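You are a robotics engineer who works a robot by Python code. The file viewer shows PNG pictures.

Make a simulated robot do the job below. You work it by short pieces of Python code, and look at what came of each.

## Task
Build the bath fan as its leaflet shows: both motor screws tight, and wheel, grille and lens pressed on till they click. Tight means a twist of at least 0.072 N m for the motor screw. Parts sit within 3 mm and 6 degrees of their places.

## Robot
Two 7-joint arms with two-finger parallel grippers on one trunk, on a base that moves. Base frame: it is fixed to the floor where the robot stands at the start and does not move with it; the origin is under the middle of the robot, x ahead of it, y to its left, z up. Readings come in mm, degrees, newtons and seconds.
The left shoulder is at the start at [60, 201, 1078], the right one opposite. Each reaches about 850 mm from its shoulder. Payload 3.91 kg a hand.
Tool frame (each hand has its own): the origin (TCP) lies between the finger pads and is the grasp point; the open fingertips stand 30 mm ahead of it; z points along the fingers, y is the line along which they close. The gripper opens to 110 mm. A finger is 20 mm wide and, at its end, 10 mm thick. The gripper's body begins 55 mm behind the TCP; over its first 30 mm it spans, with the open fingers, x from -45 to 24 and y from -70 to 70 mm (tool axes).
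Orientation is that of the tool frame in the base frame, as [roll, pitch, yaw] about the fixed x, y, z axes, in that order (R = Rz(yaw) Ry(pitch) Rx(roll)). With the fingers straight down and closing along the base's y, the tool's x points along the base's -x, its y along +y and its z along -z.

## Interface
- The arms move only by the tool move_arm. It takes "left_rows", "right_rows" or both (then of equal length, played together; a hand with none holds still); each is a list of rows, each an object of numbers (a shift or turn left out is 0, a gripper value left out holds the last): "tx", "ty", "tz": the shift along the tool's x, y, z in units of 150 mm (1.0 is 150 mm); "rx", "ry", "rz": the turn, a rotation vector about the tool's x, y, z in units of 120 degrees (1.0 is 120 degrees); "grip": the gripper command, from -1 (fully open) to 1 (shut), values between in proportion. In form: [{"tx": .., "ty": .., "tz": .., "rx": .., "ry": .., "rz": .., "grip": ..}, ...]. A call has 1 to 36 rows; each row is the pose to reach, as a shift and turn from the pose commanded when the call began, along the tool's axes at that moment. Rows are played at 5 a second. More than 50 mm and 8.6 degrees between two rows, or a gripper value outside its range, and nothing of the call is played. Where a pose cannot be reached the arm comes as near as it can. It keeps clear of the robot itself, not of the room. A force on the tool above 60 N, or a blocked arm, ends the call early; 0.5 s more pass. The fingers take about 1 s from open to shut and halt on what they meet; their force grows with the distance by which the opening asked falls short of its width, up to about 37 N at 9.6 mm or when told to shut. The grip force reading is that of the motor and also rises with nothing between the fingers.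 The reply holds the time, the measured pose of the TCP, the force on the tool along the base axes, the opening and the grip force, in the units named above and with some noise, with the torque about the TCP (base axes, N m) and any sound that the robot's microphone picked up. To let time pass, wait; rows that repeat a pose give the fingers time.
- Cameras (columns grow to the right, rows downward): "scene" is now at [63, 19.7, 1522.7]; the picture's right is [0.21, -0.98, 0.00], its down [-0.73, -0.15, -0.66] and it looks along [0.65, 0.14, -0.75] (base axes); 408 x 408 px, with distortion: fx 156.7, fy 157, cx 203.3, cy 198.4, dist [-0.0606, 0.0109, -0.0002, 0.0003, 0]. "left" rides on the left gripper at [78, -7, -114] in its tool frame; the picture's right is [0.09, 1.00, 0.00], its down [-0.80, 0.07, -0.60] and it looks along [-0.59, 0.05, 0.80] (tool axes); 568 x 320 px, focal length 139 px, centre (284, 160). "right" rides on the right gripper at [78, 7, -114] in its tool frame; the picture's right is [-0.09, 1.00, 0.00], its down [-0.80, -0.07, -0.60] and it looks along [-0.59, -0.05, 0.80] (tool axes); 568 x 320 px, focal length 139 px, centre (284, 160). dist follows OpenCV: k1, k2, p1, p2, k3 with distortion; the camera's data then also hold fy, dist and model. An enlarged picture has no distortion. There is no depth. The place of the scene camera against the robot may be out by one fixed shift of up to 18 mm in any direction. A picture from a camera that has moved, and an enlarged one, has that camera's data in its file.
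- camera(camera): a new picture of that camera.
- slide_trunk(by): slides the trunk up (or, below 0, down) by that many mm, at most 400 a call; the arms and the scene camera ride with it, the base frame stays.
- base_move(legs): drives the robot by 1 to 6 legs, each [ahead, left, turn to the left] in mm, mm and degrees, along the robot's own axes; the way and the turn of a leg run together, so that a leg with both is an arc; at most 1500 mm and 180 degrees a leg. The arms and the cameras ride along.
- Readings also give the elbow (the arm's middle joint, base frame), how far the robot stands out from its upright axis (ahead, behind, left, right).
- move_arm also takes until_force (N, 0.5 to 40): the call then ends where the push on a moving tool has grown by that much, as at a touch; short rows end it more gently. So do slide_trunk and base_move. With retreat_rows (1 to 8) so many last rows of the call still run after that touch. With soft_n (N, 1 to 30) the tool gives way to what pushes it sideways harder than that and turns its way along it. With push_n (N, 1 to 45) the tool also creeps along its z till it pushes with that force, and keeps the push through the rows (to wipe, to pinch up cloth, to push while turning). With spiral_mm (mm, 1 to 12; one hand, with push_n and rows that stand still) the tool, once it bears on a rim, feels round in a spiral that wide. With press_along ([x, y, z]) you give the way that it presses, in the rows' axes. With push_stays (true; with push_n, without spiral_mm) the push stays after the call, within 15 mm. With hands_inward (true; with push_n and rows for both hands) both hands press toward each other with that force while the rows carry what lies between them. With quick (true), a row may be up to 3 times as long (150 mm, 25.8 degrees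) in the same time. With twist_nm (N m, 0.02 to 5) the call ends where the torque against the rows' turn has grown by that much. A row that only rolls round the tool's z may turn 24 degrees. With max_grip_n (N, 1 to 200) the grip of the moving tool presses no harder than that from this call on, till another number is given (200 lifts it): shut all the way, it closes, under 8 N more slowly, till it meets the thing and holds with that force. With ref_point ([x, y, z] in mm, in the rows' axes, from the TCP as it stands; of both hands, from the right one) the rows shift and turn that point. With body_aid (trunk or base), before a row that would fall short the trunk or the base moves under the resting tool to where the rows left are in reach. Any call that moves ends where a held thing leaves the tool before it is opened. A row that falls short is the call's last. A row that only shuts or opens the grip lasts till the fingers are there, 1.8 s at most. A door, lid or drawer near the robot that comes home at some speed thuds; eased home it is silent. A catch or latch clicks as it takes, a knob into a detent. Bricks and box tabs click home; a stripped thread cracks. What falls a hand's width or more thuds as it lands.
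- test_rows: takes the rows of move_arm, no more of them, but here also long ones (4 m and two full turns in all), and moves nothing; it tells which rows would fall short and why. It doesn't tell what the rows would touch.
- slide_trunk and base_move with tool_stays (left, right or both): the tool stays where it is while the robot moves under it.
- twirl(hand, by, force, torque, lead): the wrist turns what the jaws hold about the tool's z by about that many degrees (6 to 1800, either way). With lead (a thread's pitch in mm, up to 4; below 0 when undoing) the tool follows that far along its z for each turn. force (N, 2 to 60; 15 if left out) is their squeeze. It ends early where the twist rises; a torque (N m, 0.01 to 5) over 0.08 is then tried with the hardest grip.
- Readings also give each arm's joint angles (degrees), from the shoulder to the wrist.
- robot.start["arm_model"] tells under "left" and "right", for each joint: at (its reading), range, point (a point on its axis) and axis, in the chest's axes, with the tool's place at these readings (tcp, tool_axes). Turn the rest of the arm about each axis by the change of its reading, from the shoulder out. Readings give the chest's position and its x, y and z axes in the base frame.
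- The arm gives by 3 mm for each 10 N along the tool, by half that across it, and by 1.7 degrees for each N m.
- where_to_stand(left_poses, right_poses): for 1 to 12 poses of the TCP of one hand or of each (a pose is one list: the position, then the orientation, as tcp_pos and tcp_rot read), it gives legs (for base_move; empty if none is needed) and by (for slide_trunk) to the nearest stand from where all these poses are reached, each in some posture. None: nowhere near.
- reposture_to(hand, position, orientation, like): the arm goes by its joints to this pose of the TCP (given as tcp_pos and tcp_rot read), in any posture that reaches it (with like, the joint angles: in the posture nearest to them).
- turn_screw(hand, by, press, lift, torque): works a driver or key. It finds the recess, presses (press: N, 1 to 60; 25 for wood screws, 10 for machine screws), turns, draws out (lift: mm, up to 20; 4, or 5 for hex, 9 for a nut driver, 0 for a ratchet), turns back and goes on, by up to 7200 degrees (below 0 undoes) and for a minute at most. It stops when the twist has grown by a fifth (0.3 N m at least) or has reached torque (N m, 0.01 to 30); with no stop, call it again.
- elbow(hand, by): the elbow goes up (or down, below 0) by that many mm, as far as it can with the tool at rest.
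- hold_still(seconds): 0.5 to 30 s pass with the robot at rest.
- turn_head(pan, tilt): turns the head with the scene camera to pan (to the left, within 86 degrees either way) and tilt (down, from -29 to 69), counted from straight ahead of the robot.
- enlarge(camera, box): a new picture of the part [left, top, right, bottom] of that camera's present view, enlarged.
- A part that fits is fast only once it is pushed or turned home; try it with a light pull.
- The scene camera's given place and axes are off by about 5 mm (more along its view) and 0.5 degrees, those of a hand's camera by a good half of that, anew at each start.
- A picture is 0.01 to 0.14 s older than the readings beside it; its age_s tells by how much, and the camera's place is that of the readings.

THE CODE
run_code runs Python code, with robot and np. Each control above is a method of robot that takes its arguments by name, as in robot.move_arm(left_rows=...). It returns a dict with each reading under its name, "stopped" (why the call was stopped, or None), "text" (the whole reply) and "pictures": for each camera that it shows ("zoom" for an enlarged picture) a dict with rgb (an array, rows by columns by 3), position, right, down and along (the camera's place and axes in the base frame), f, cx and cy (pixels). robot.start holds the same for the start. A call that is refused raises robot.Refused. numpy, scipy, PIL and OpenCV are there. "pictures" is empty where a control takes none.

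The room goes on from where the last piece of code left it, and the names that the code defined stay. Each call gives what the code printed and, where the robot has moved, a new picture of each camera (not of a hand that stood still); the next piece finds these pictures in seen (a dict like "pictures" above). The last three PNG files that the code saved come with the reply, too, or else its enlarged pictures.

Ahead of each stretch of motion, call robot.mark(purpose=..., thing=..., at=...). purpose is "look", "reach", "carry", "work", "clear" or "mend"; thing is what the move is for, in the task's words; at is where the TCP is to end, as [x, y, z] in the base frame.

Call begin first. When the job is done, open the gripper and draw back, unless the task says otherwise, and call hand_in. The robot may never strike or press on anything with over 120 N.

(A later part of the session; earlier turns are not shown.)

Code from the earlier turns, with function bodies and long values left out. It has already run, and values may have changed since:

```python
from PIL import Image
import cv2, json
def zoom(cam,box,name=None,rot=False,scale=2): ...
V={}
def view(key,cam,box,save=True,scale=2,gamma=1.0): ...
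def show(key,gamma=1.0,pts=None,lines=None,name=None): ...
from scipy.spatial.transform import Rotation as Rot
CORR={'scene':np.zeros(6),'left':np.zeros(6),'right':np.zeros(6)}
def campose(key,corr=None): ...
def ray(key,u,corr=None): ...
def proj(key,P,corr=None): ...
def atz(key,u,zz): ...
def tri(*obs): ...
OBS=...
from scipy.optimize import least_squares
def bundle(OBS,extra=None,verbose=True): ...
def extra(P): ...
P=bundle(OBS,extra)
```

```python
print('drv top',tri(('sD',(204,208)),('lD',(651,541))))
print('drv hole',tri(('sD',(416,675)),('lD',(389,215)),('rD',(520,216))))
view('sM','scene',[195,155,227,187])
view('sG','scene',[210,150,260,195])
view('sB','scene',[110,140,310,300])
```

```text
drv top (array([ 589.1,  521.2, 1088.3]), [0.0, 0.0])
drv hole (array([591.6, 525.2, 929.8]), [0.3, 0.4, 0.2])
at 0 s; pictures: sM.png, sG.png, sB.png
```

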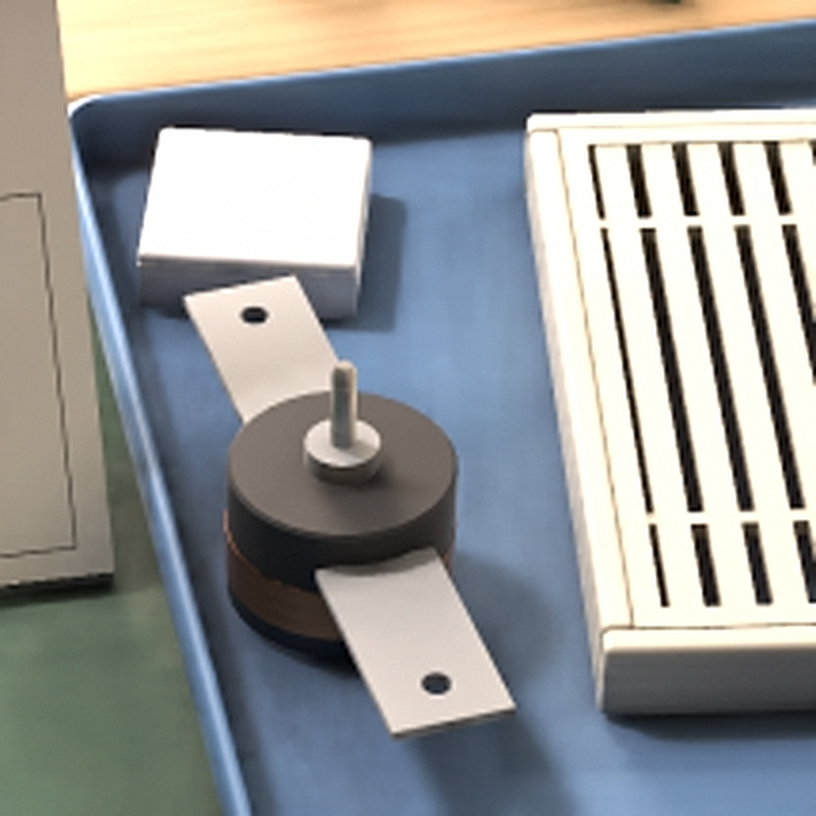

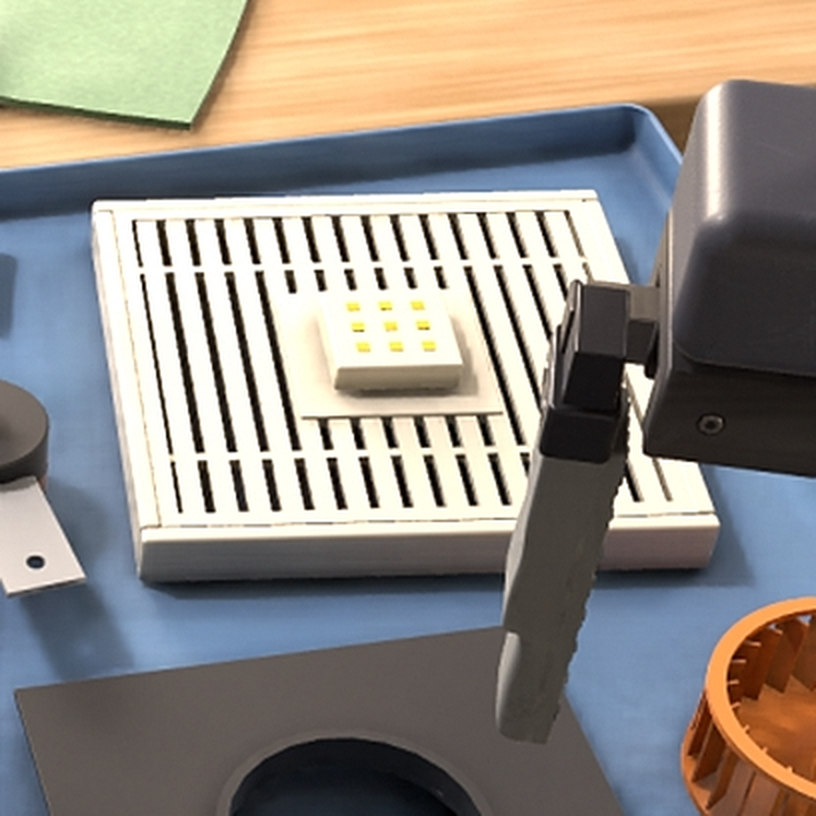

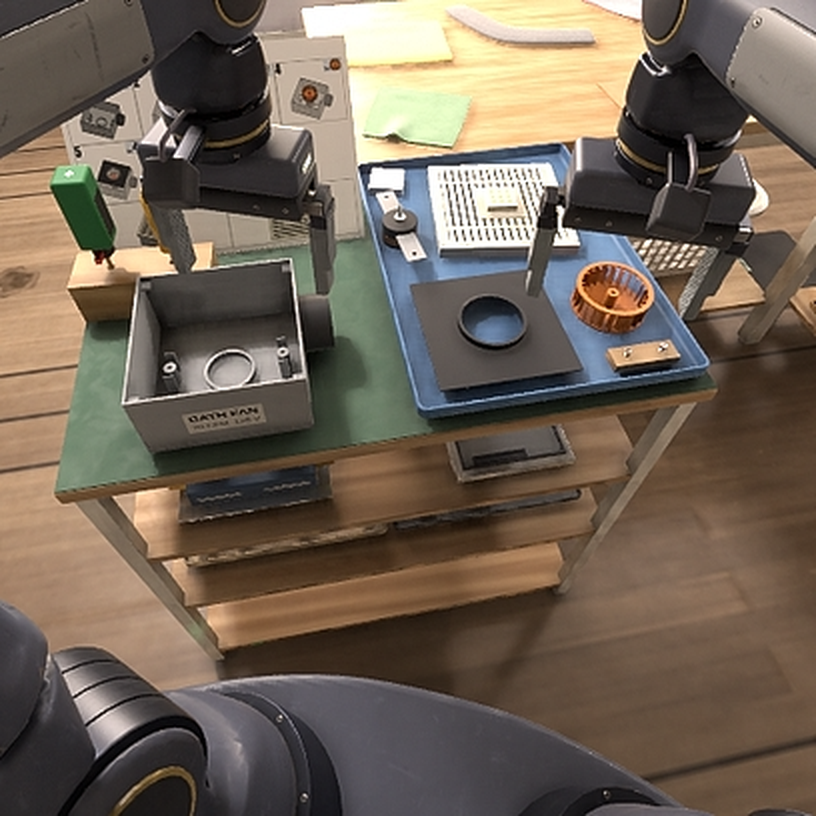

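```python
TH=np.radians(22.0)
U=np.array([np.cos(TH),np.sin(TH),0]); W=np.array([-np.sin(TH),np.cos(TH),0]); Z=np.array([0,0,1.])
def uv(p): return np.array([p@U,p@W,p[2]])
def xy(u,v,z): return u*U+v*W+z*Z
for k in P: print(k,uv(P[k]))
print('edge',uv(atz('sB',(55,491),859)),uv(atz('sB',(718,388),859)),'feet',uv(atz('sB',(220,659),0)),uv(atz('sB',(563,594),0)))
m1=atz('sM',(436,684),896.5); m2=atz('sM',(254,315),896.5)
print('motor holes',uv(m1),uv(m2),np.linalg.norm(m1-m2))
for u_ in [(184,296),(295,275),(393,734),(515,708)]: print(' tab',uv(atz('sM',u_,896.5)))
mc=(m1+m2)/2
def zat(key,u,Pxy):
    p,d=ray(key,u); t=((np.array(Pxy[:2])-p[:2])@d[:2])/(d[:2]@d[:2]); X=p+t*d; return X, np.linalg.norm(X[:2]-Pxy[:2])
print('mc',mc,'top',zat('sM',(343,463),mc),'boss',zat('sM',(342,443),mc),'shaft',zat('sM',(344,366),mc))
zt=zat('sM',(343,463),mc)[0][2]
print('dia',np.linalg.norm(atz('sM',(228,466),zt)-atz('sM',(458,462),zt)))
b=atz('sM',(357,318),862); t=zat('sM',(360,265),b); print('lens',b,t)
L=[atz('sM',u_,t[0][2]) for u_ in [(139,256),(361,265),(373,137),(161,127)]]
print([uv(p) for p in L], [np.linalg.norm(L[i]-L[i-1]) for i in range(4)])
b=atz('sG',(140,583),862); t=zat('sG',(139,529),b); print('grille',b,t)
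G=[atz('sG',u_,t[0][2]) for u_ in [(139,542),(720,526),(596,190),(93,200)]]
print([uv(p) for p in G], [np.linalg.norm(G[i]-G[i-1]) for i in range(4)])
view('lBase','left',[195,0,305,60]); view('rBase','right',[240,0,350,60])
```

```text
hNL [479.6 213.1 964.6]
hNR [479.2  13.1 964.4]
hFR [679.8  13.4 964.5]
hFL [680.3 213.6 964.5]
bNL [479.3 212.7 859. ]
bNR [480.3  13.1 859.2]
postL [579.2 185.8 894.1]
postR [579.6  40.9 894.1]
holeE [744.9 265.  929.8]
blkNL [712.4 319.  929.8]
blkFR [771.  125.2 929.9]
pNL [ 494.8 -151.3  877.1]
pNR [ 494.3 -343.8  877.2]
pFL [ 686.6 -151.4  877.2]
scr1 [ 505.3 -408.5  888.2]
scr2 [ 505.6 -458.9  888.2]
hub [ 607.6 -431.9  889.8]
mh1 [ 734.5 -168.6  893.4]
sbNR [ 491.  -478.4  877.8]
sbFR [ 520.6 -478.6  877.7]
edge [448.8 318.5 859. ] [ 446.1 -514.3  859. ] feet [456.5 301.2   0. ] [ 454.3 -501.9    0. ]
motor holes [ 731.2 -167.5  896.5] [ 874.4 -150.9  896.5] 144.15582679573188
 tab [ 885.3 -134.7  896.5]
 tab [ 888.8 -164.2  896.5]
 tab [ 716.5 -154.3  896.5]
 tab [ 720.  -183.6  896.5]
mc [803.9 153.1 896.5] top (array([804. , 152.7, 905.1]), np.float64(0.4036449890515305)) boss (array([803.9, 153.1, 911.2]), np.float64(0.050583324174904756)) shaft (array([803.9, 153. , 934.3]), np.float64(0.099753696500167))
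dia 55.47052771739481
lens [915.7 169.4 862. ] (array([915.8, 169. , 879.3]), np.float64(0.4278731091912457))
[array([ 926.9, -129.5,  879.3]), array([ 912.3, -186.6,  879.3]), array([ 968.1, -201.2,  879.3]), array([ 983.3, -144.8,  879.3])] [np.float64(58.475706007117324), np.float64(58.99739219491611), np.float64(57.64001986459871), np.float64(58.4307633324697)]
grille [774.2  82.5 862. ] (array([774. ,  84.7, 889.3]), np.float64(2.2086010814091277))
[array([ 742.4, -209.7,  889.3]), array([ 712. , -425. ,  889.3]), array([ 925.2, -455.8,  889.3]), array([ 957.4, -241.7,  889.3])] [np.float64(217.33726193280347), np.float64(217.42277338426135), np.float64(215.394662274308), np.float64(216.5197007190545)]
at 0 s; pictures: lBase.png, rBase.png
```

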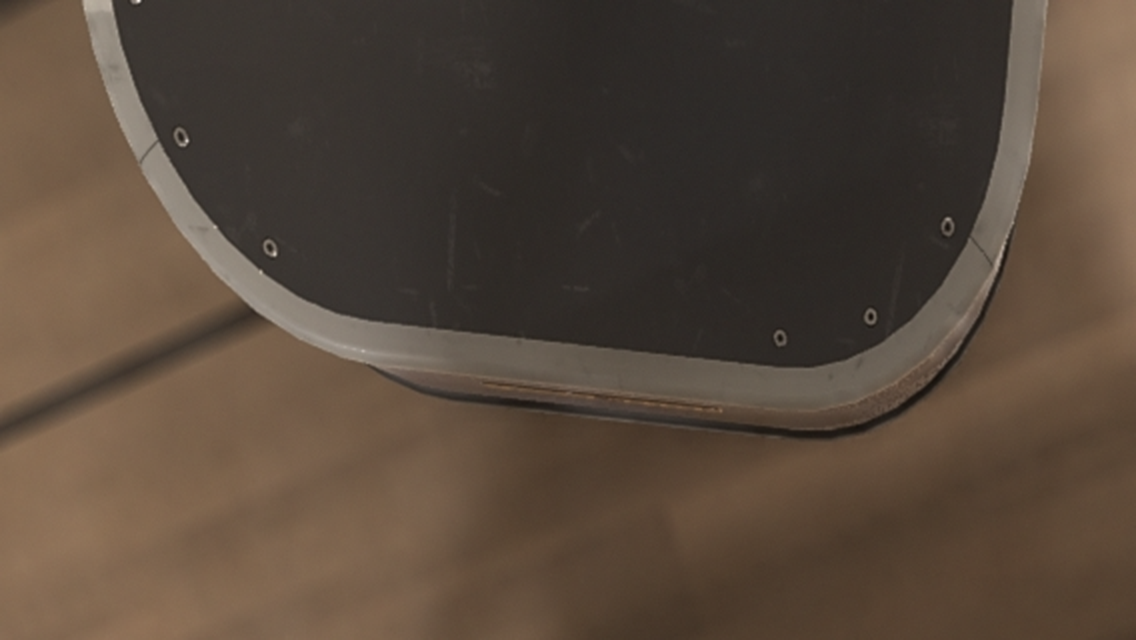

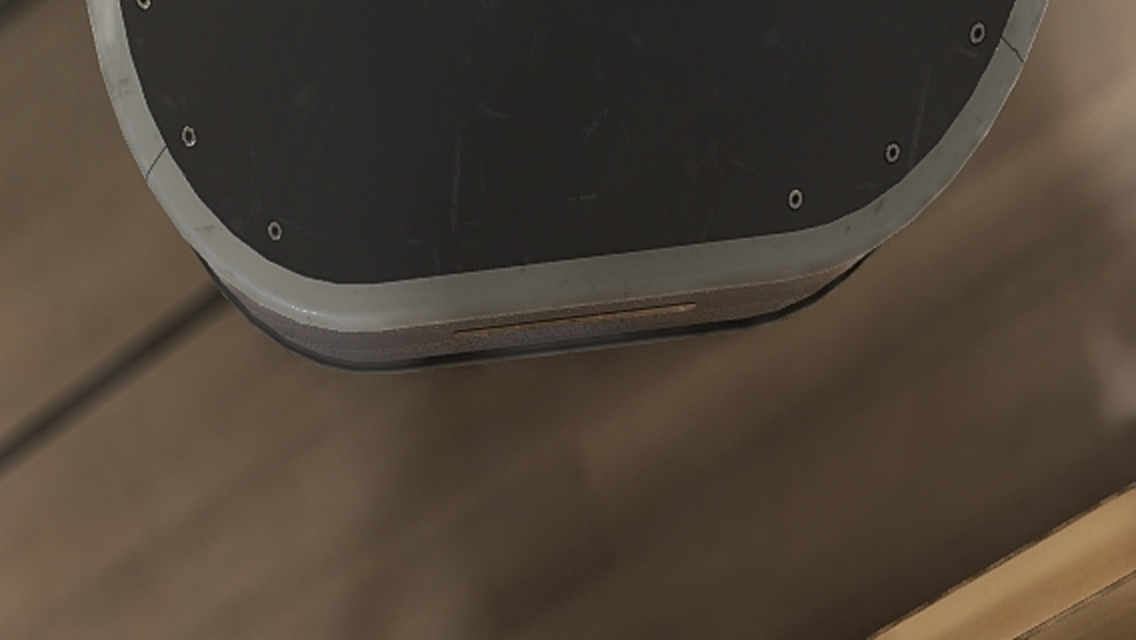

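```python
for a,b in [((181,137),(189,136)),((270,247),(275,231)),((780,338),(795,199)),((870,317),(892,152)),((948,226),(978,33))]:
    print(tri(('lBase',a),('rBase',b)))
zb=tri(('lBase',(780,338)),('rBase',(795,199)))[0][2]
print([atz('lBase',u_,zb-15)[:2] for u_ in [(1047,0),(1030,160),(995,268),(930,360),(810,412),(600,390),(370,362),(260,300),(140,165),(85,0)]])
print([atz('lBase',u_,60)[:2] for u_ in [(1012,240),(940,385),(820,438),(600,417),(430,396)]])
def pose(u,v,z,yaw=0): 
    p=xy(u,v,z); return [float(p[0]),float(p[1]),float(z),180,0,180+22+yaw]
Lp=[pose(745,265,1075),pose(745,265,1175),pose(505,-408,1110),pose(505,-459,1110),pose(579,186,1115),pose(579,41,1115)]
Rp=[pose(803,-159,915),pose(580,113,915,90),pose(608,-432,900),pose(590,-248,905),pose(835,-333,920)]
print(robot.where_to_stand(left_poses=Lp)['text'])
print(robot.where_to_stand(right_poses=Rp)['text'])
print(robot.where_to_stand(left_poses=Lp,right_poses=Rp)['text'])
print(robot.where_to_stand(right_poses=Rp+[pose(948,-165,895,-14)])['text'])
print(robot.where_to_stand(right_poses=[pose(948,-165,895,-14),pose(580,113,1000)])['text'])
print(robot.where_to_stand(left_poses=[pose(948,-165,895,-14),pose(580,113,1000)])['text'])
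```

```text
(array([ 159.8, -196.6,  247.6]), [0.1, 0.1])
(array([ 197.8, -158.8,  246.4]), [0.4, 0.4])
(array([210.6, 112.8, 246.1]), [0.2, 0.2])
(array([197.9, 161.4, 246.8]), [0.2, 0.2])
(array([159.3, 200.4, 246. ]), [0.6, 0.6])
[array([ 70.9, 242.1]), array([127.9, 241. ]), array([170.6, 227.4]), array([210.8, 195.5]), array([238.6, 129.5]), array([239.3,  11. ]), array([ 238.3, -116.7]), array([ 217.5, -173.3]), array([ 169.6, -226.6]), array([ 112.1, -240.4])]
[array([133.6, 241.4]), array([205.4, 202.9]), array([238.6, 125.9]), array([240.3, -19.2]), array([ 239.2, -129.7])]
legs: [[150.0, -75.0, 0.0], [0.0, 0.0, -15.0]]
by: 0.0
legs: [[150.0, 0.0, 0.0], [0.0, 0.0, 60.0]]
by: 0.0
legs: None
by: None
legs: [[150.0, 0.0, 0.0], [0.0, 0.0, 90.0]]
by: 0.0
legs: [[150.0, 0.0, 0.0], [0.0, 0.0, 90.0]]
by: 0.0
legs: [[150.0, 0.0, 0.0], [0.0, 0.0, -60.0]]
by: 0.0
at 0 s; pictures: scene
```

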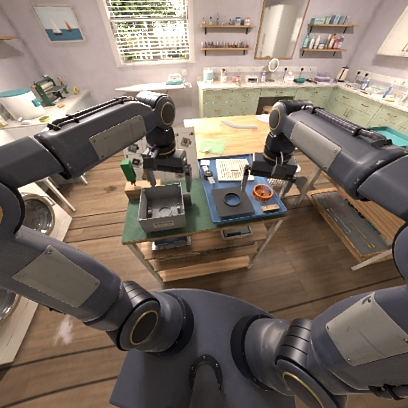

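```python
AM=robot.start['arm_model']
def fk(side,q,full=False):
    m=AM[side]; R=np.eye(3); t=np.zeros(3); pts=[]
    for i in range(7):
        a=np.array(m['axis'][i]); a=a/np.linalg.norm(a); p=np.array(m['point'][i])
        pts.append(R@p+t)
        Ri=Rot.from_rotvec(a*np.radians(q[i]-m['at'][i])).as_matrix()
        t=R@(p-Ri@p)+t; R=R@Ri
    out=(R@np.array(m['tcp'])+t, R@np.array(m['tool_axes']).T)
    return out+(pts,) if full else out
def ik(side,p,R,q0=None):
    m=AM[side]; lo,hi=np.array(m['range']).T; q0=np.array(q0 if q0 is not None else m['at'],float)
    def res(q):
        pp,RR=fk(side,q)
        return np.concatenate([pp-p,Rot.from_matrix(RR@R.T).as_rotvec()*400,0.004*(q-q0)])
    s=least_squares(res,np.clip(q0,lo+4,hi-4),bounds=(lo+3,hi-3),max_nfev=60)
    return s.x,np.linalg.norm(res(s.x)[:6])
def Rz(d): return Rot.from_euler('z',d,degrees=True).as_matrix()
DOWN=np.diag([-1.,1,-1])
def Rb(yaw=0,tilt=0):  # yaw relative to bench; tilt>0: fingers point away from the camera side
    return Rz(22+yaw)@Rot.from_euler('y',-tilt,degrees=True).as_matrix()@DOWN
def check(side,stand,poses,zc=1078):
    bu,bv,bh=stand; c=xy(bu,bv,zc); Rc=Rz(22+bh); q=None
    for nm,u,v,z,yaw,tilt in poses:
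        p=Rc.T@(xy(u,v,z)-c); R=Rc.T@Rb(yaw,tilt)
        q,e=ik(side,p,R,q); pts=fk(side,q,True)[2]
        print(side,nm,'err %.1f'%e,q,'reach %.0f'%np.linalg.norm(pts[5]-pts[1]))
LP=[('drv',745,265,1070,0,0),('drvup',745,265,1190,0,0),('pL',579,186,1200,0,0),('pR',579,41,1110,0,0),('s1',505,-408,1110,-40,0),('s2',505,-459,1150,-40,0)]
RP=[('mot',803,-159,915,7,0),('motup',803,-159,1050,7,0),('hous',580,113,1050,90,0),('hous',580,113,915,90,0),('wheel',608,-432,900,0,0),('plate',590,-248,905,0,0),('gr',835,-333,920,-8,0),('lens',948,-165,895,-14,0),('lens',948,-165,895,-14,20)]
for st in [(190,-130,0),(160,-130,20),(150,-100,30)]:
    print(st); check('left',st,LP); check('right',st,RP)
```

```text
(190, -130, 0)
left drv err 0.0 [ 11.8  36.1  -2.3  58.1 -18.3  81.5 -11.6] reach 568
left drvup err 0.0 [  7.7  37.4  -2.3  34.9 -18.9 103.6 -14.6] reach 620
left pL err 0.0 [  1.9   3.3   2.7  85.2 -20.2  91.8   0.2] reach 479
left pR err 0.0 [-10.1  10.5   9.4 102.4 -21.3  75.3  26.3] reach 408
left s1 err 0.0 [-57.4  62.1  17.4  48.5 -22.5  90.3  32.1] reach 593
left s2 err 1.3 [-66.9  80.3  -7.5   5.9  -1.1 112.   24.2] reach 649
right mot err 0.0 [-27.9  68.9 -24.7  52.8   4.1  66.6   8.4] reach 582
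right motup err 0.0 [-30.5  61.6 -25.6  41.9   3.1  85.2   9.1] reach 607
right hous err 0.0 [-57.4  63.5  -5.   52.8  -7.1  80.3 -33.3] reach 582
right hous err 0.0 [-55.2  72.2  -5.4  62.3  -7.7  62.  -32.6] reach 556
right wheel err 0.0 [-18.5  35.9 -41.5 109.8   6.1  36.1 -20.8] reach 374
right plate err 0.0 [-45.7  43.7 -39.8 114.3  11.9  35.1   3.4] reach 353
right gr err 0.0 [-15.8  66.1 -37.4  50.3  14.6  69.1   1.5] reach 588
right lens err 62.4 [-11.7  91.1  38.6   5.  -58.3  86.3  29.6] reach 649
right lens err 7.5 [-13.9  93.   41.6   5.  -72.1  72.3  34.2] reach 649
(160, -130, 20)
left drv err 7.1 [ -9.   72.3  -8.4   5.  -12.4 104.5 -16.7] reach 649
left drvup err 48.3 [-14.5  64.2 -54.2   5.   30.7 112.  -18.7] reach 649
left pL err 0.0 [-51.5  39.3 -63.5  63.6  14.6  94.3 -23.8] reach 553
left pR err 0.0 [-67.7  46.2 -60.7  81.   20.1  78.8 -10.3] reach 495
left s1 err 0.1 [-76.4  86.2 -43.    5.   36.8 109.3  11.9] reach 649
left s2 err 48.6 [-79.7  85.6 -78.4   5.   72.7 109.7  13.6] reach 649
right mot err 0.0 [-12.9  55.4 -30.7  67.9   5.6  59.1   4.9] reach 539
right motup err 0.0 [-17.5  46.4 -32.7  58.9   3.1  77.5   6.5] reach 566
right hous err 0.0 [-43.5  50.5  -9.9  68.4  -8.7  73.8 -30.3] reach 538
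right hous err 0.0 [-40.2  60.6 -10.2  76.8  -9.3  54.9 -29.7] reach 510
right wheel err 0.0 [  2.8  24.4 -44.6 114.8   4.   33.5 -25.7] reach 351
right plate err 0.0 [-31.2  32.3 -47.7 122.8   7.   30.4   3.2] reach 312
right gr err 0.0 [  1.2  53.  -40.4  63.1  14.8  62.8  -3.5] reach 554
right lens err 25.4 [  7.1  83.   -7.    5.  -12.9  87.7  26. ] reach 649
right lens err 0.0 [  0.8  69.7 -13.9  37.8 -19.8  54.6  36.5] reach 615
(150, -100, 30)
left drv err 39.4 [-22.2  78.1 -45.5   5.   25.4 101.8 -15.2] reach 649
left drvup err 78.8 [-26.3  70.9 -88.9   5.   66.8 110.1 -16.6] reach 649
left pL err 0.0 [-56.8  55.2 -74.2  51.5  33.1 102.2 -27.1] reach 585
left pR err 0.0 [-74.5  63.2 -71.3  68.4  38.6  88.8 -16.6] reach 538
left s1 err 39.9 [-84.5  89.3 -81.7   5.   78.1 107.2   8.9] reach 649
left s2 err 87.0 [-87.   88.1 -99.6   5.   96.9 107.1  11.5] reach 649
right mot err 0.0 [ -2.5  46.8 -34.5  76.5   7.   54.8  -1.7] reach 511
right motup err 0.0 [ -8.7  36.9 -37.4  68.1   2.8  73.6   1.1] reach 539
right hous err 0.0 [-36.3  38.5 -13.2  83.  -10.6  68.4 -30. ] reach 487
right hous err 0.0 [-31.7  50.2 -13.4  91.  -11.1  48.  -29.6] reach 456
right wheel err 0.0 [ 22.7  19.8 -43.5 112.9   7.5  34.6 -37.8] reach 360
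right plate err 0.0 [-18.2  22.8 -52.8 127.1   1.6  28.1  -1.9] reach 290
right gr err 0.0 [ 15.   46.3 -40.6  66.9  15.2  61.  -10. ] reach 543
right lens err 2.2 [ 19.6  78.6 -35.7   5.   16.7  89.3  20.4] reach 649
right lens err 0.0 [  2.8  63.3 -41.9  51.   13.   46.5  18.7] reach 587
at 0 s; pictures: none, as the robot has not moved
```

```python
view('sL','scene',[120,115,205,195]); view('rL','right',[395,140,568,265])
```

```text
at 0 s; pictures: sL.png, rL.png
```

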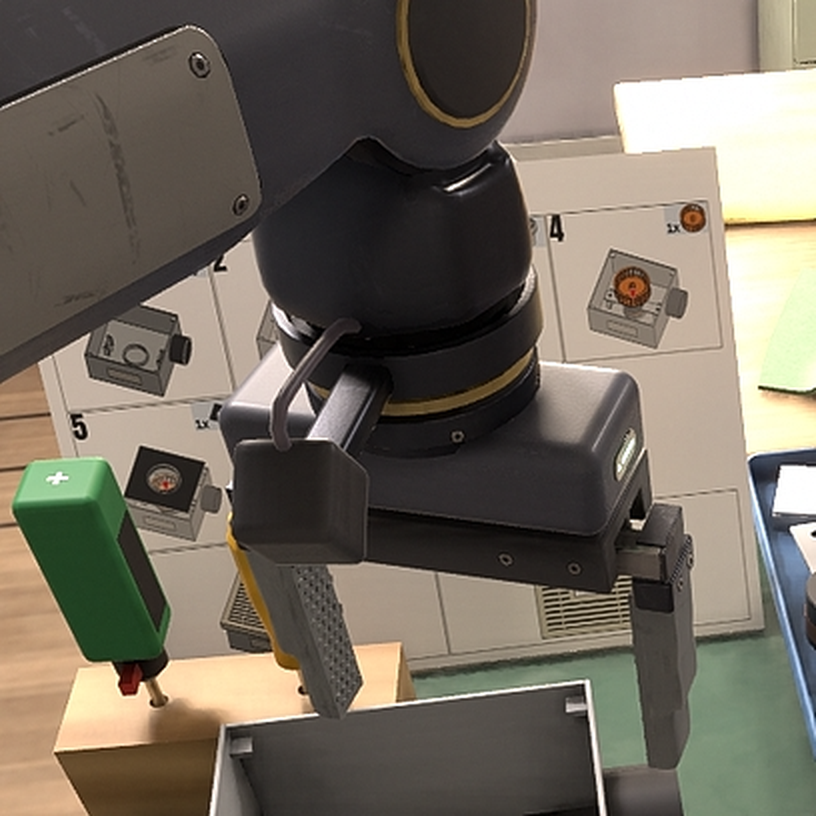

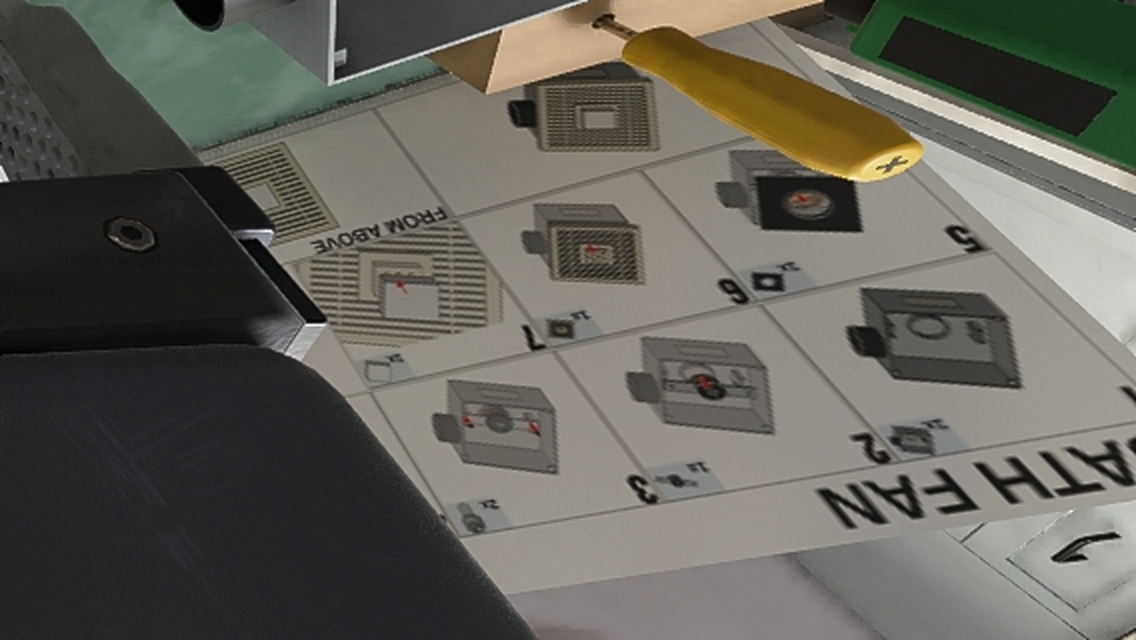

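```python
a=tri(('sL',(66,413)),('rL',(995,253))); b=tri(('sL',(546,215)),('rL',(452,539)));c=tri(('sL',(541,639)),('rL',(283,142)))
print(uv(a[0]),a[1],uv(b[0]),b[1],uv(c[0]),c[1])
n=np.cross(b[0]-a[0],c[0]-a[0]); n/=np.linalg.norm(n)
def onplane(key,u_,p0,n):
    p,d=ray(key,u_); return p+d*((p0-p)@n)/(d@n)
print(uv(onplane('sL',(764,627),a[0],n)),uv(onplane('sL',(714,148),a[0],n)),uv(atz('sL',(764,630),859)))
# hand driver
hy=atz('rD',(186,311),929.8); print('yellow',uv(hy),zat('rD',(700,569),hy))
# wheel and collar
def circ(key,pts,zz):
    Q=np.array([atz(key,u_,zz)[:2] for u_ in pts]); A=np.c_[2*Q,np.ones(len(Q))]
    s=np.linalg.lstsq(A,(Q**2).sum(1),rcond=None)[0]; r=np.sqrt(s[2]+s[:2]@s[:2])
    return np.array([s[0],s[1],zz]),round(2*r,1),round(float(np.std(np.linalg.norm(Q-s[:2],axis=1))),2)
for zz in (895,900,905):
    print('wheel',circ('sT',[(490,260),(580,203),(704,290),(610,351),(520,312),(670,230)],zz),circ('rT',[(262,590),(380,513),(477,595),(290,540),(450,540)],zz))
for zz in (885,890):
    print('collar',circ('sT',[(164,360),(252,296),(354,368),(265,434)],zz),circ('rT',[(598,425),(715,326),(808,402),(695,502)],zz))
print('drv corners',[uv(atz('sD',u_,1086)) for u_ in [(108,268),(288,254),(305,163),(143,171)]])
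```

```text
[ 910.7  307.1 1024.4] [0.7, 0.7] [ 961.8    2.5 1096.5] [0.8, 0.8] [827.7  44.7 872. ] [0.4, 0.4]
[ 825.1 -106.1  860.7] [ 979.  -105.6 1120.4] [ 824.  -105.9  859. ]
yellow [739.9 179.9 929.8] (array([ 620.6,  443. , 1055.8]), np.float64(2.175789173892187))
wheel (array([ 730.7, -175.2,  895. ]), np.float64(108.6), 1.15) (array([ 729.4, -172.9,  895. ]), np.float64(107.6), 1.0)
wheel (array([ 725.4, -173.6,  900. ]), np.float64(107.7), 1.14) (array([ 724.9, -171.7,  900. ]), np.float64(106.2), 0.99)
wheel (array([ 720.1, -172. ,  905. ]), np.float64(106.9), 1.13) (array([ 720.3, -170.6,  905. ]), np.float64(104.9), 0.97)
collar (array([641.9,  -8.7, 885. ]), np.float64(93.9), 0.67) (array([643.4,  -8. , 885. ]), np.float64(95.5), 0.27)
collar (array([637.4,  -8.5, 890. ]), np.float64(93.1), 0.66) (array([640. ,  -8.9, 890. ]), np.float64(94.3), 0.27)
drv corners [array([ 724.3,  282.6, 1086. ]), array([ 722.2,  241.3, 1086. ]), array([ 760.1,  242.4, 1086. ]), array([ 763.9,  281.2, 1086. ])]
at 0 s; pictures: none, as the robot has not moved
```

```python
print('bar',uv(tri(('sD',(353,640)),('lD',(448,221)),('rD',(752,176)))[0]))
RP=[('mot',803,-159,915,7,0),('motup',803,-159,1050,7,0),('hous',580,113,1050,90,0),('hous',580,113,915,90,0),
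('drv',745,265,1070,0,0),('drvup',745,265,1190,0,0),('pL',579,186,1200,0,0),('pR',579,41,1110,0,0),('s1',505,-408,1110,0,0),('s2',505,-459,1150,0,0),
('wheel',608,-432,900,0,0),('plate',590,-248,905,0,0),('platepl',580,113,990,0,0),('gr',835,-333,920,-8,0),('grpl',580,113,1000,90,0),('lens',948,-165,895,76,15),('lensup',948,-190,1000,76,15)]
for h in (40,50,60):
    sup=120*(np.cos(np.radians(h))+np.sin(np.radians(h)))+120
    bu=455-22-sup; sv=-130; bv=sv-(58*np.sin(np.radians(h))-201*np.cos(np.radians(h)))
    st=(bu,bv,h); print(np.array(st)); check('right',st,RP,1100)
```

```text
bar [709.6 262.6 973.6]
[143.9 -13.3  40. ]
right mot err 0.0 [ 17.4  39.4 -37.1  83.3  11.1  49.2 -18. ] reach 486
right motup err 0.0 [  9.2  27.2 -41.3  76.8   3.7  67.5 -12.9] reach 510
right hous err 0.0 [-24.   19.6 -15.8 106.5 -17.1  59.1 -31.6] reach 389
right hous err 0.0 [-17.1  36.1 -16.7 113.3 -18.4  34.5 -31.1] reach 358
right drv err 0.0 [-16.6  56.7 -23.6  41.8  -0.5  84.9  43. ] reach 607
right drvup err 3.6 [-14.2  61.9 -22.9   8.9   0.  112.   42.8] reach 648
right pL err 0.0 [-36.7  23.9 -19.5  76.5 -11.2  87.5  59.5] reach 511
right pR err 0.0 [-30.9   4.8 -25.1 108.9 -19.1  70.   52.9] reach 379
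right s1 err 0.0 [ -3.2 -44.7 -51.5 104.7 -47.9  88.9  -9.6] reach 398
right s2 err 0.0 [ -6.1 -43.3 -54.2  91.1 -48.4  96.  -18.4] reach 456
right wheel err 0.0 [-42.4 -59.2 -89.5 100.  -75.8  73.1   4.3] reach 418
right plate err 0.0 [-53.5 -52.3 -88.5 126.  -78.7  69.3  41.6] reach 296
right platepl err 35.0 [-126.   -63.9  -90.   115.1  -76.3   94.3   99.2] reach 349
right gr err 0.0 [-88.6 -65.4 -92.4  62.6 -84.7  89.6  19.2] reach 556
right grpl err 36.0 [-126.   -61.1  -90.   114.7  -73.8   93.2    8.5] reach 351
right lens err 0.0 [-117.4  -73.1  -98.    33.3  -77.8   83.9  -67.4] reach 623
right lensup err 0.0 [-120.6  -64.2  -96.2   25.3  -75.8   94.5  -71.2] reach 634
[143.9 -45.2  50. ]
right mot err 0.0 [ 24.3  35.3 -40.2  87.9  14.6  47.2 -21. ] reach 468
right motup err 0.0 [ 14.8  22.1 -45.3  81.5   4.7  65.7 -13.9] reach 493
right hous err 0.0 [-20.   15.1 -18.7 109.1 -18.   58.7 -28.4] reach 378
right hous err 0.0 [-11.8  32.3 -19.1 116.  -18.6  33.  -28.8] reach 345
right drv err 0.0 [-11.   51.2 -26.8  47.6   0.6  82.3  43.8] reach 595
right drvup err 0.0 [ -9.3  53.9 -26.4  19.6   1.1 107.2  43.8] reach 641
right pL err 0.0 [-32.5  19.5 -21.5  79.  -12.6  87.2  62.9] reach 502
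right pR err 0.0 [-27.4  -0.8 -26.6 111.5 -21.7  70.9  58.2] reach 367
right s1 err 0.0 [  5.3 -53.7 -48.5 106.5 -51.4  93.4  -7.5] reach 390
right s2 err 0.0 [  2.9 -51.8 -50.2  92.7 -52.3 100.  -16.5] reach 449
right wheel err 0.0 [-28.9 -65.9 -83.2 102.8 -79.1  76.4   4.9] reach 406
right plate err 0.0 [-39.6 -59.1 -81.9 129.1 -81.3  73.3  42.9] reach 280
right platepl err 0.0 [-124.8  -53.6  -96.9  113.5  -70.3   86.9  102.8] reach 357
right gr err 0.0 [-74.5 -58.4 -99.1  68.  -73.2  81.6  19.7] reach 539
right grpl err 0.0 [-124.6  -54.7  -94.1  112.9  -70.2   89.8   13.2] reach 360
right lens err 0.0 [-102.4  -68.5 -101.3   42.8  -70.1   79.8  -63.6] reach 605
right lensup err 0.0 [-103.4  -59.7  -98.4   36.6  -66.9   90.6  -66.6] reach 617
[149.1 -79.7  60. ]
right mot err 0.0 [ 31.4  31.9 -43.3  92.2  18.8  45.7 -24.6] reach 451
right motup err 0.0 [ 20.6  17.4 -49.   85.7   5.6  64.1 -14.8] reach 477
right hous err 0.0 [-15.4  10.5 -20.7 111.4 -19.2  58.5 -24.9] reach 367
right hous err 0.0 [ -6.   28.5 -20.7 118.5 -19.1  31.8 -26. ] reach 333
right drv err 0.0 [ -4.9  45.9 -28.9  52.4   0.9  80.1  44.8] reach 583
right drvup err 0.0 [ -4.3  46.6 -28.7  28.7   1.1 103.   44.9] reach 630
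right pL err 0.0 [-27.1  15.  -21.9  81.2 -14.5  87.1  66.8] reach 494
right pR err 0.0 [-22.1  -6.4 -26.2 113.8 -24.1  72.1  63.6] reach 356
right s1 err 0.0 [ 13.5 -62.2 -46.1 108.  -54.2  97.9  -5.9] reach 383
right s2 err 0.0 [ 11.5 -59.9 -47.2  94.2 -55.6 104.1 -15.1] reach 443
right wheel err 0.0 [-16.6 -73.2 -78.3 105.2 -82.1  79.9   5. ] reach 395
right plate err 0.0 [-27.2 -66.7 -76.7 132.1 -83.4  77.6  43.8] reach 265
right platepl err 0.0 [-116.5  -39.5 -103.4  115.9  -61.6   74.4  100.6] reach 346
right gr err 0.0 [ -60.7  -54.  -102.4   72.8  -65.3   75.2   19.3] reach 524
right grpl err 0.0 [-114.3  -46.6  -94.8  115.3  -65.8   83.3   13.9] reach 349
right lens err 0.0 [ -88.   -64.8 -102.7   50.3  -64.3   75.7  -61.3] reach 589
right lensup err 0.0 [-87.3 -56.1 -98.7  45.  -60.1  86.6 -64.1] reach 601
at 0 s; pictures: none, as the robot has not moved
```

```python
S=dict(robot.start)
def upd(r,show=True,sides=('left','right')):
    S.update({k:v for k,v in r.items() if k not in('pictures',)})
    if show:
        skip=('left_','right_','trunk','stands','chest','head','time_s','robot x')
        print('t',r.get('time_s'),'stopped:',r['stopped'],'|',' / '.join(l for l in r['text'].split('\n') if not l.startswith(skip)))
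        for s in sides:
            if s+'_tcp_pos' in r:
                print('  ',s,'uv',uv(np.array(r[s+'_tcp_pos'])),'rot',r[s+'_tcp_rot'],'F',r[s+'_force'],'M',np.array(r[s+'_moment']).tolist(),'open',r[s+'_opening'],'gf',r[s+'_grip_force'])
    return r
tgt=xy(190,-175,0); leg=Rz(-11)@tgt/np.sinc(11/180)
robot.mark(purpose='reach',thing='motor',at=[804,153,920])
r=robot.base_move(legs=[[float(leg[0]),float(leg[1]),22.0]]); print(r['text']); upd(r,False)
print(uv(np.array([*r['robot x, y, heading'][:2],0])))
```

```text
time_s: 6.3
left_tcp_pos: [518.8, 237.0, 1190.2]
left_tcp_rot: [180.0, 0.0, -160.8]
left_force: [-0.1, 0.5, -0.3]
left_moment: [-0.03, 0.01, -0.02]
left_opening: 110.1
left_grip_force: 0.1
left_joint angles: [-17.0, 7.3, 1.1, 89.2, -19.1, 90.0, 19.1]
left_elbow: [207.0, 237.5, 1394.0]
right_tcp_pos: [652.0, -21.5, 1184.1]
right_tcp_rot: [180.0, -0.1, -161.0]
right_force: [0.3, 0.2, -0.7]
right_moment: [-0.01, 0.02, 0.0]
right_opening: 110.0
right_grip_force: 0.1
right_joint angles: [-54.2, 25.2, -35.7, 79.1, -4.4, 87.2, 20.8]
right_elbow: [408.7, -222.8, 1407.9]
trunk travel left (down, up): [-522.0, 68.0]
robot x, y, heading: [213.2, -82.5, 19.2]
stands out: [486.0, 287.0, 376.0, 298.0]
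chest position: [211.7, -83.8, 1077.9]
chest axes: [[0.9446, 0.3283, -0.0015], [-0.3283, 0.9446, -0.0004], [0.0013, 0.0009, 1.0]]
head pan, tilt: [11.9, 48.5]
stops so far: 1
stopped in leg 1: the robot was blocked (the scanner: something stands in the base's way); the commanded pose is now the measured one
[ 166.8 -156.4    0. ]
at 6 s; pictures: scene, right, left
```

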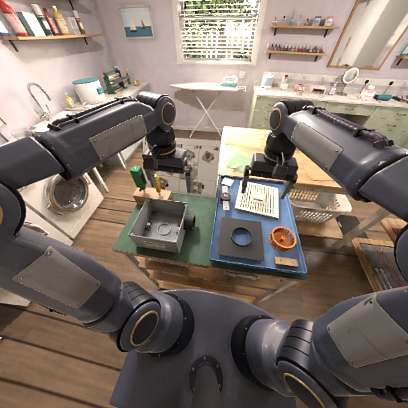

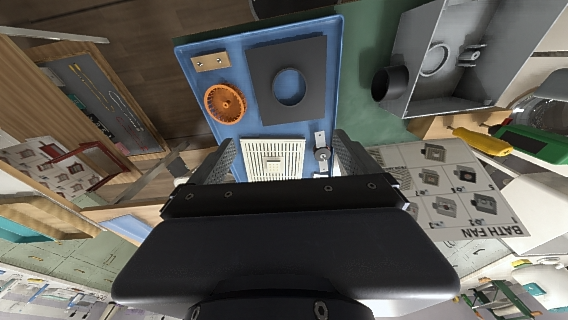

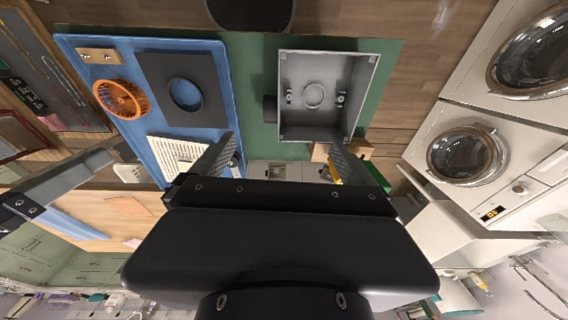

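```python
st=(166.8,-156.4,-2.8)
LP=[('drv',745,265,1070,0,0),('drvup',745,265,1150,0,0),('pL',579,186,1200,0,0),('pR',579,41,1110,0,0),('s1',505,-408,1110,-40,0),('s2',505,-459,1130,-40,0),('mot',803,-159,915,7,0)]
RP=[('mot',803,-159,915,7,0),('motup',803,-159,1000,7,0),('hous',580,113,1050,90,0),('hous',580,113,915,90,0),('wheel',608,-432,900,0,0),('plate',590,-248,905,0,0),('gr',835,-333,920,-8,0)]
check('left',st,LP); check('right',st,RP)
view('sH2','scene',[128,195,200,257]); view('lH2','left',[268,42,390,150]); view('rH2','right',[385,0,568,125])
```

```text
left drv err 0.0 [ 17.4  39.3  -2.2  49.4 -17.6  84.9 -15.7] reach 591
left drvup err 0.0 [ 14.8  40.2  -2.3  33.9 -18.   99.7 -17.7] reach 622
left pL err 0.0 [  8.8   4.8   2.3  80.6 -20.1  92.1  -4.9] reach 496
left pR err 0.0 [ -2.9   9.8   9.1 100.2 -21.8  75.6  21.1] reach 418
left s1 err 0.0 [-51.4  57.2  17.6  55.5 -23.4  87.8  31.2] reach 575
left s2 err 0.0 [-57.   68.2  17.   32.6 -24.   98.9  29.1] reach 624
left mot err 0.0 [-15.6  71.2   3.9  43.5 -23.9  73.1  35.4] reach 604
right mot err 0.0 [-28.2  79.1 -23.9  33.3   5.   76.6  10.5] reach 623
right motup err 0.0 [-29.2  75.3 -24.2  25.3   4.7  88.4  10.9] reach 634
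right hous err 0.0 [-59.3  74.7  -9.1  32.9  -2.3  89.4 -36.9] reach 624
right hous err 0.0 [-57.8  81.   -9.1  45.6  -2.4  70.3 -36.6] reach 599
right wheel err 0.0 [-25.2  42.5 -42.5 104.1  11.5  39.4 -19.7] reach 400
right plate err 0.0 [-49.4  50.4 -40.  105.8  16.9  40.    2.8] reach 393
right gr err 0.0 [-16.6  75.1 -39.1  33.7  18.   77.6   5.2] reach 622
at 6 s; pictures: sH2.png, lH2.png, rH2.png
```

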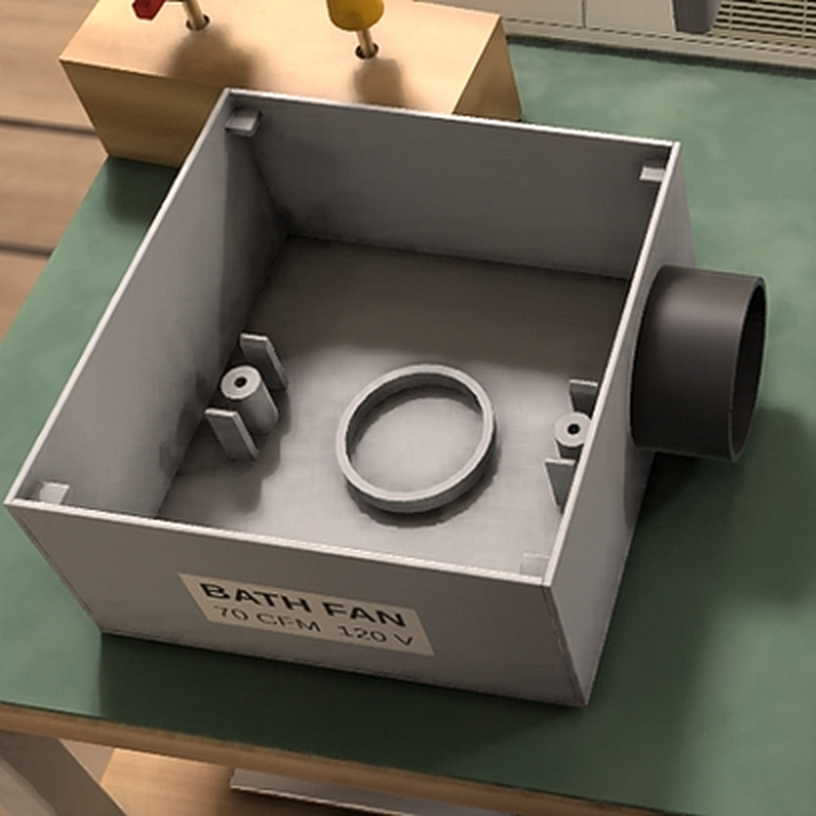

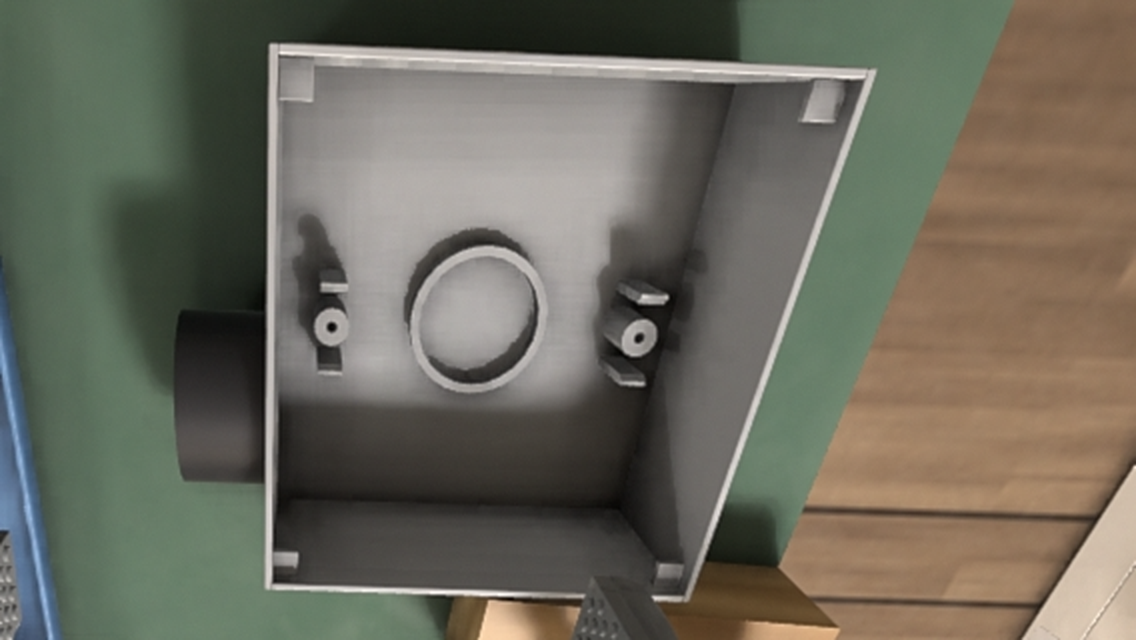

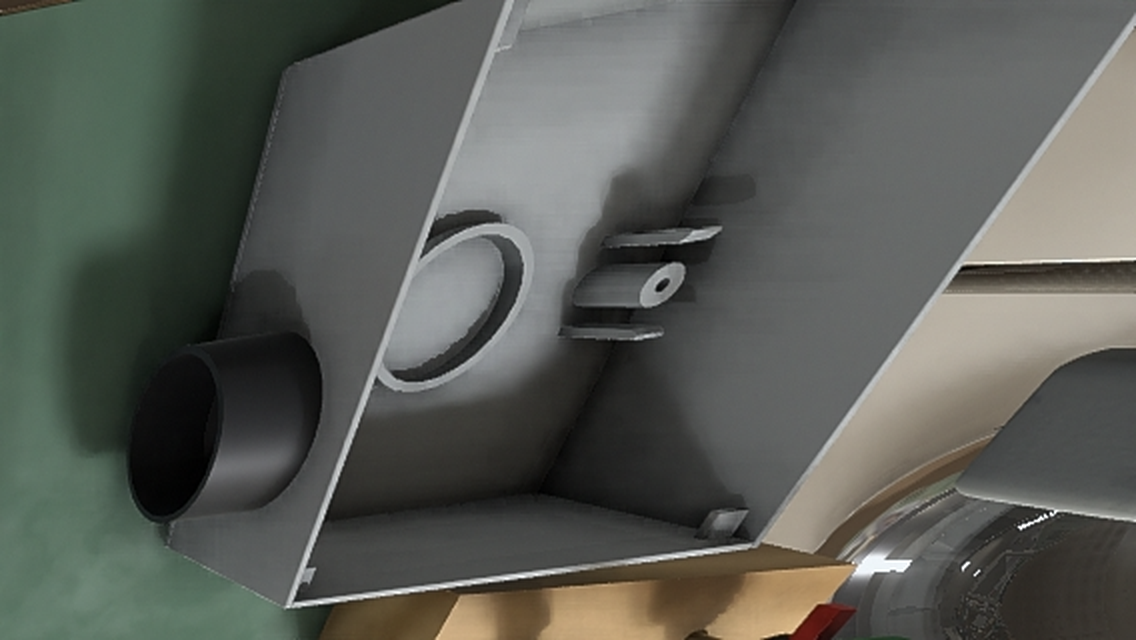

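```python
view('sT2','scene',[215,212,305,272]); view('lT2','left',[65,40,230,135]); view('rT2','right',[185,30,335,130])
```

```text
at 6 s; pictures: sT2.png, lT2.png, rT2.png
```

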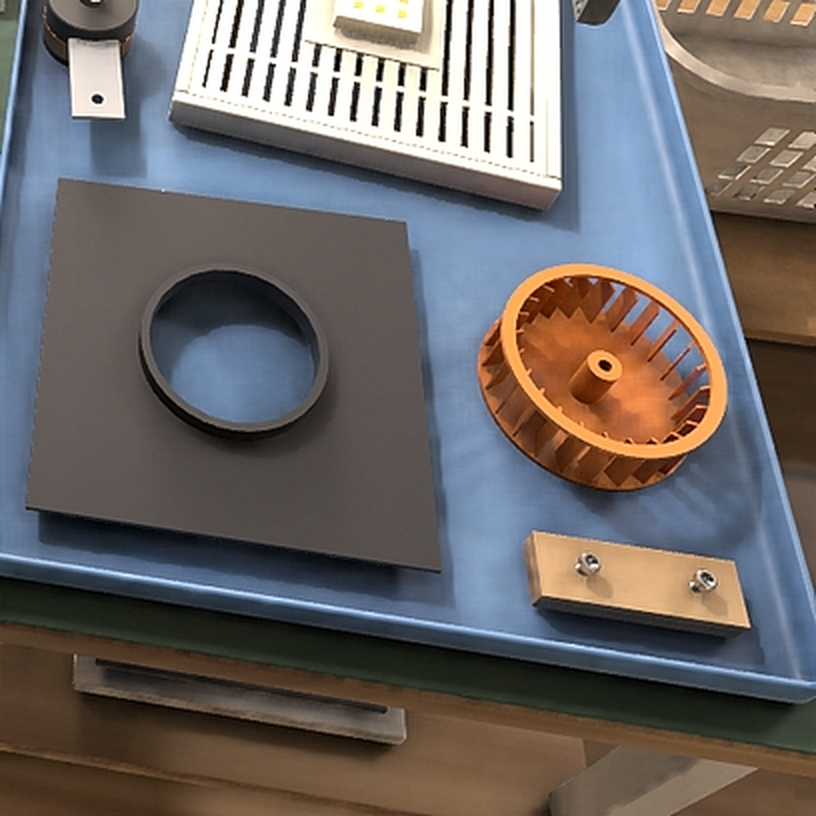

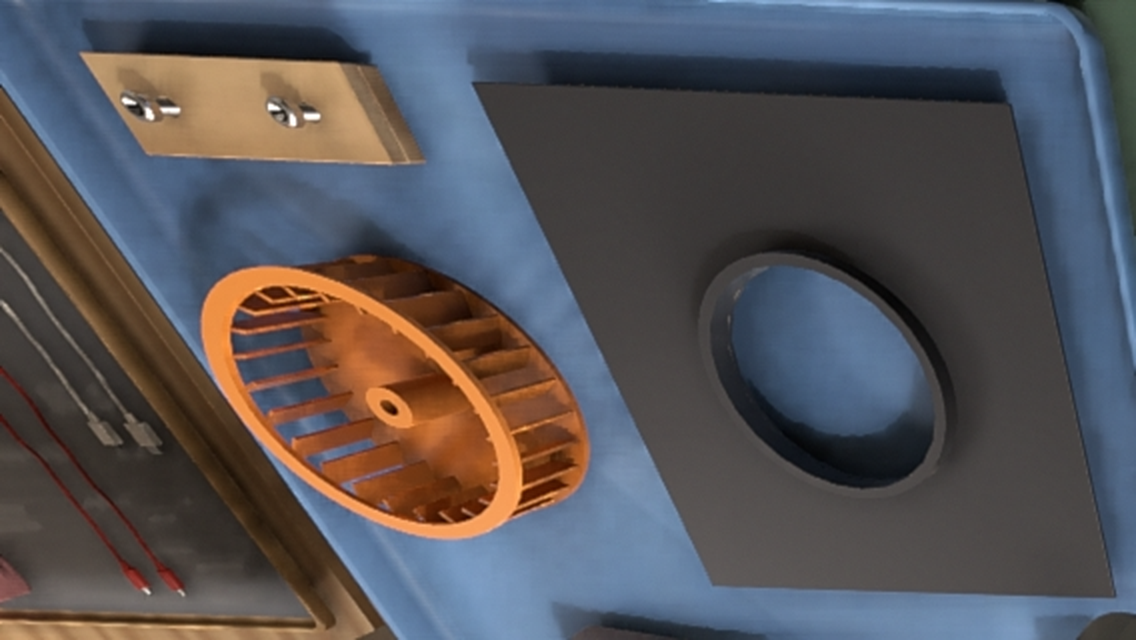

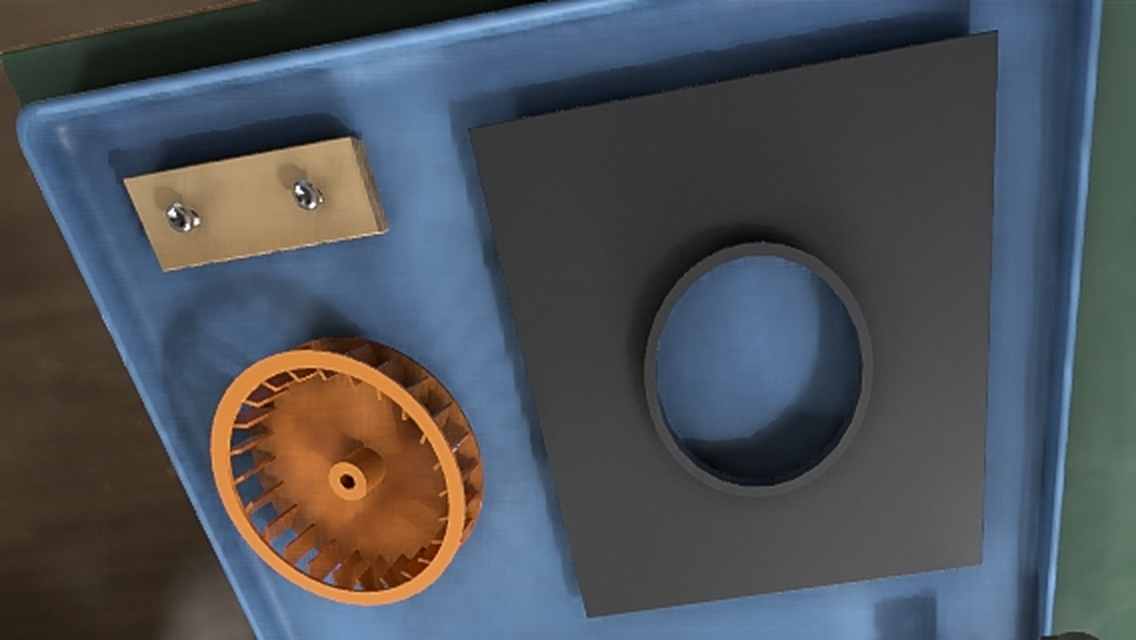

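```python
view('sM2','scene',[214,168,282,222]); view('rM2','right',[235,125,340,183]); view('sD2','scene',[125,160,175,205])
```

```text
at 6 s; pictures: sM2.png, rM2.png, sD2.png
```

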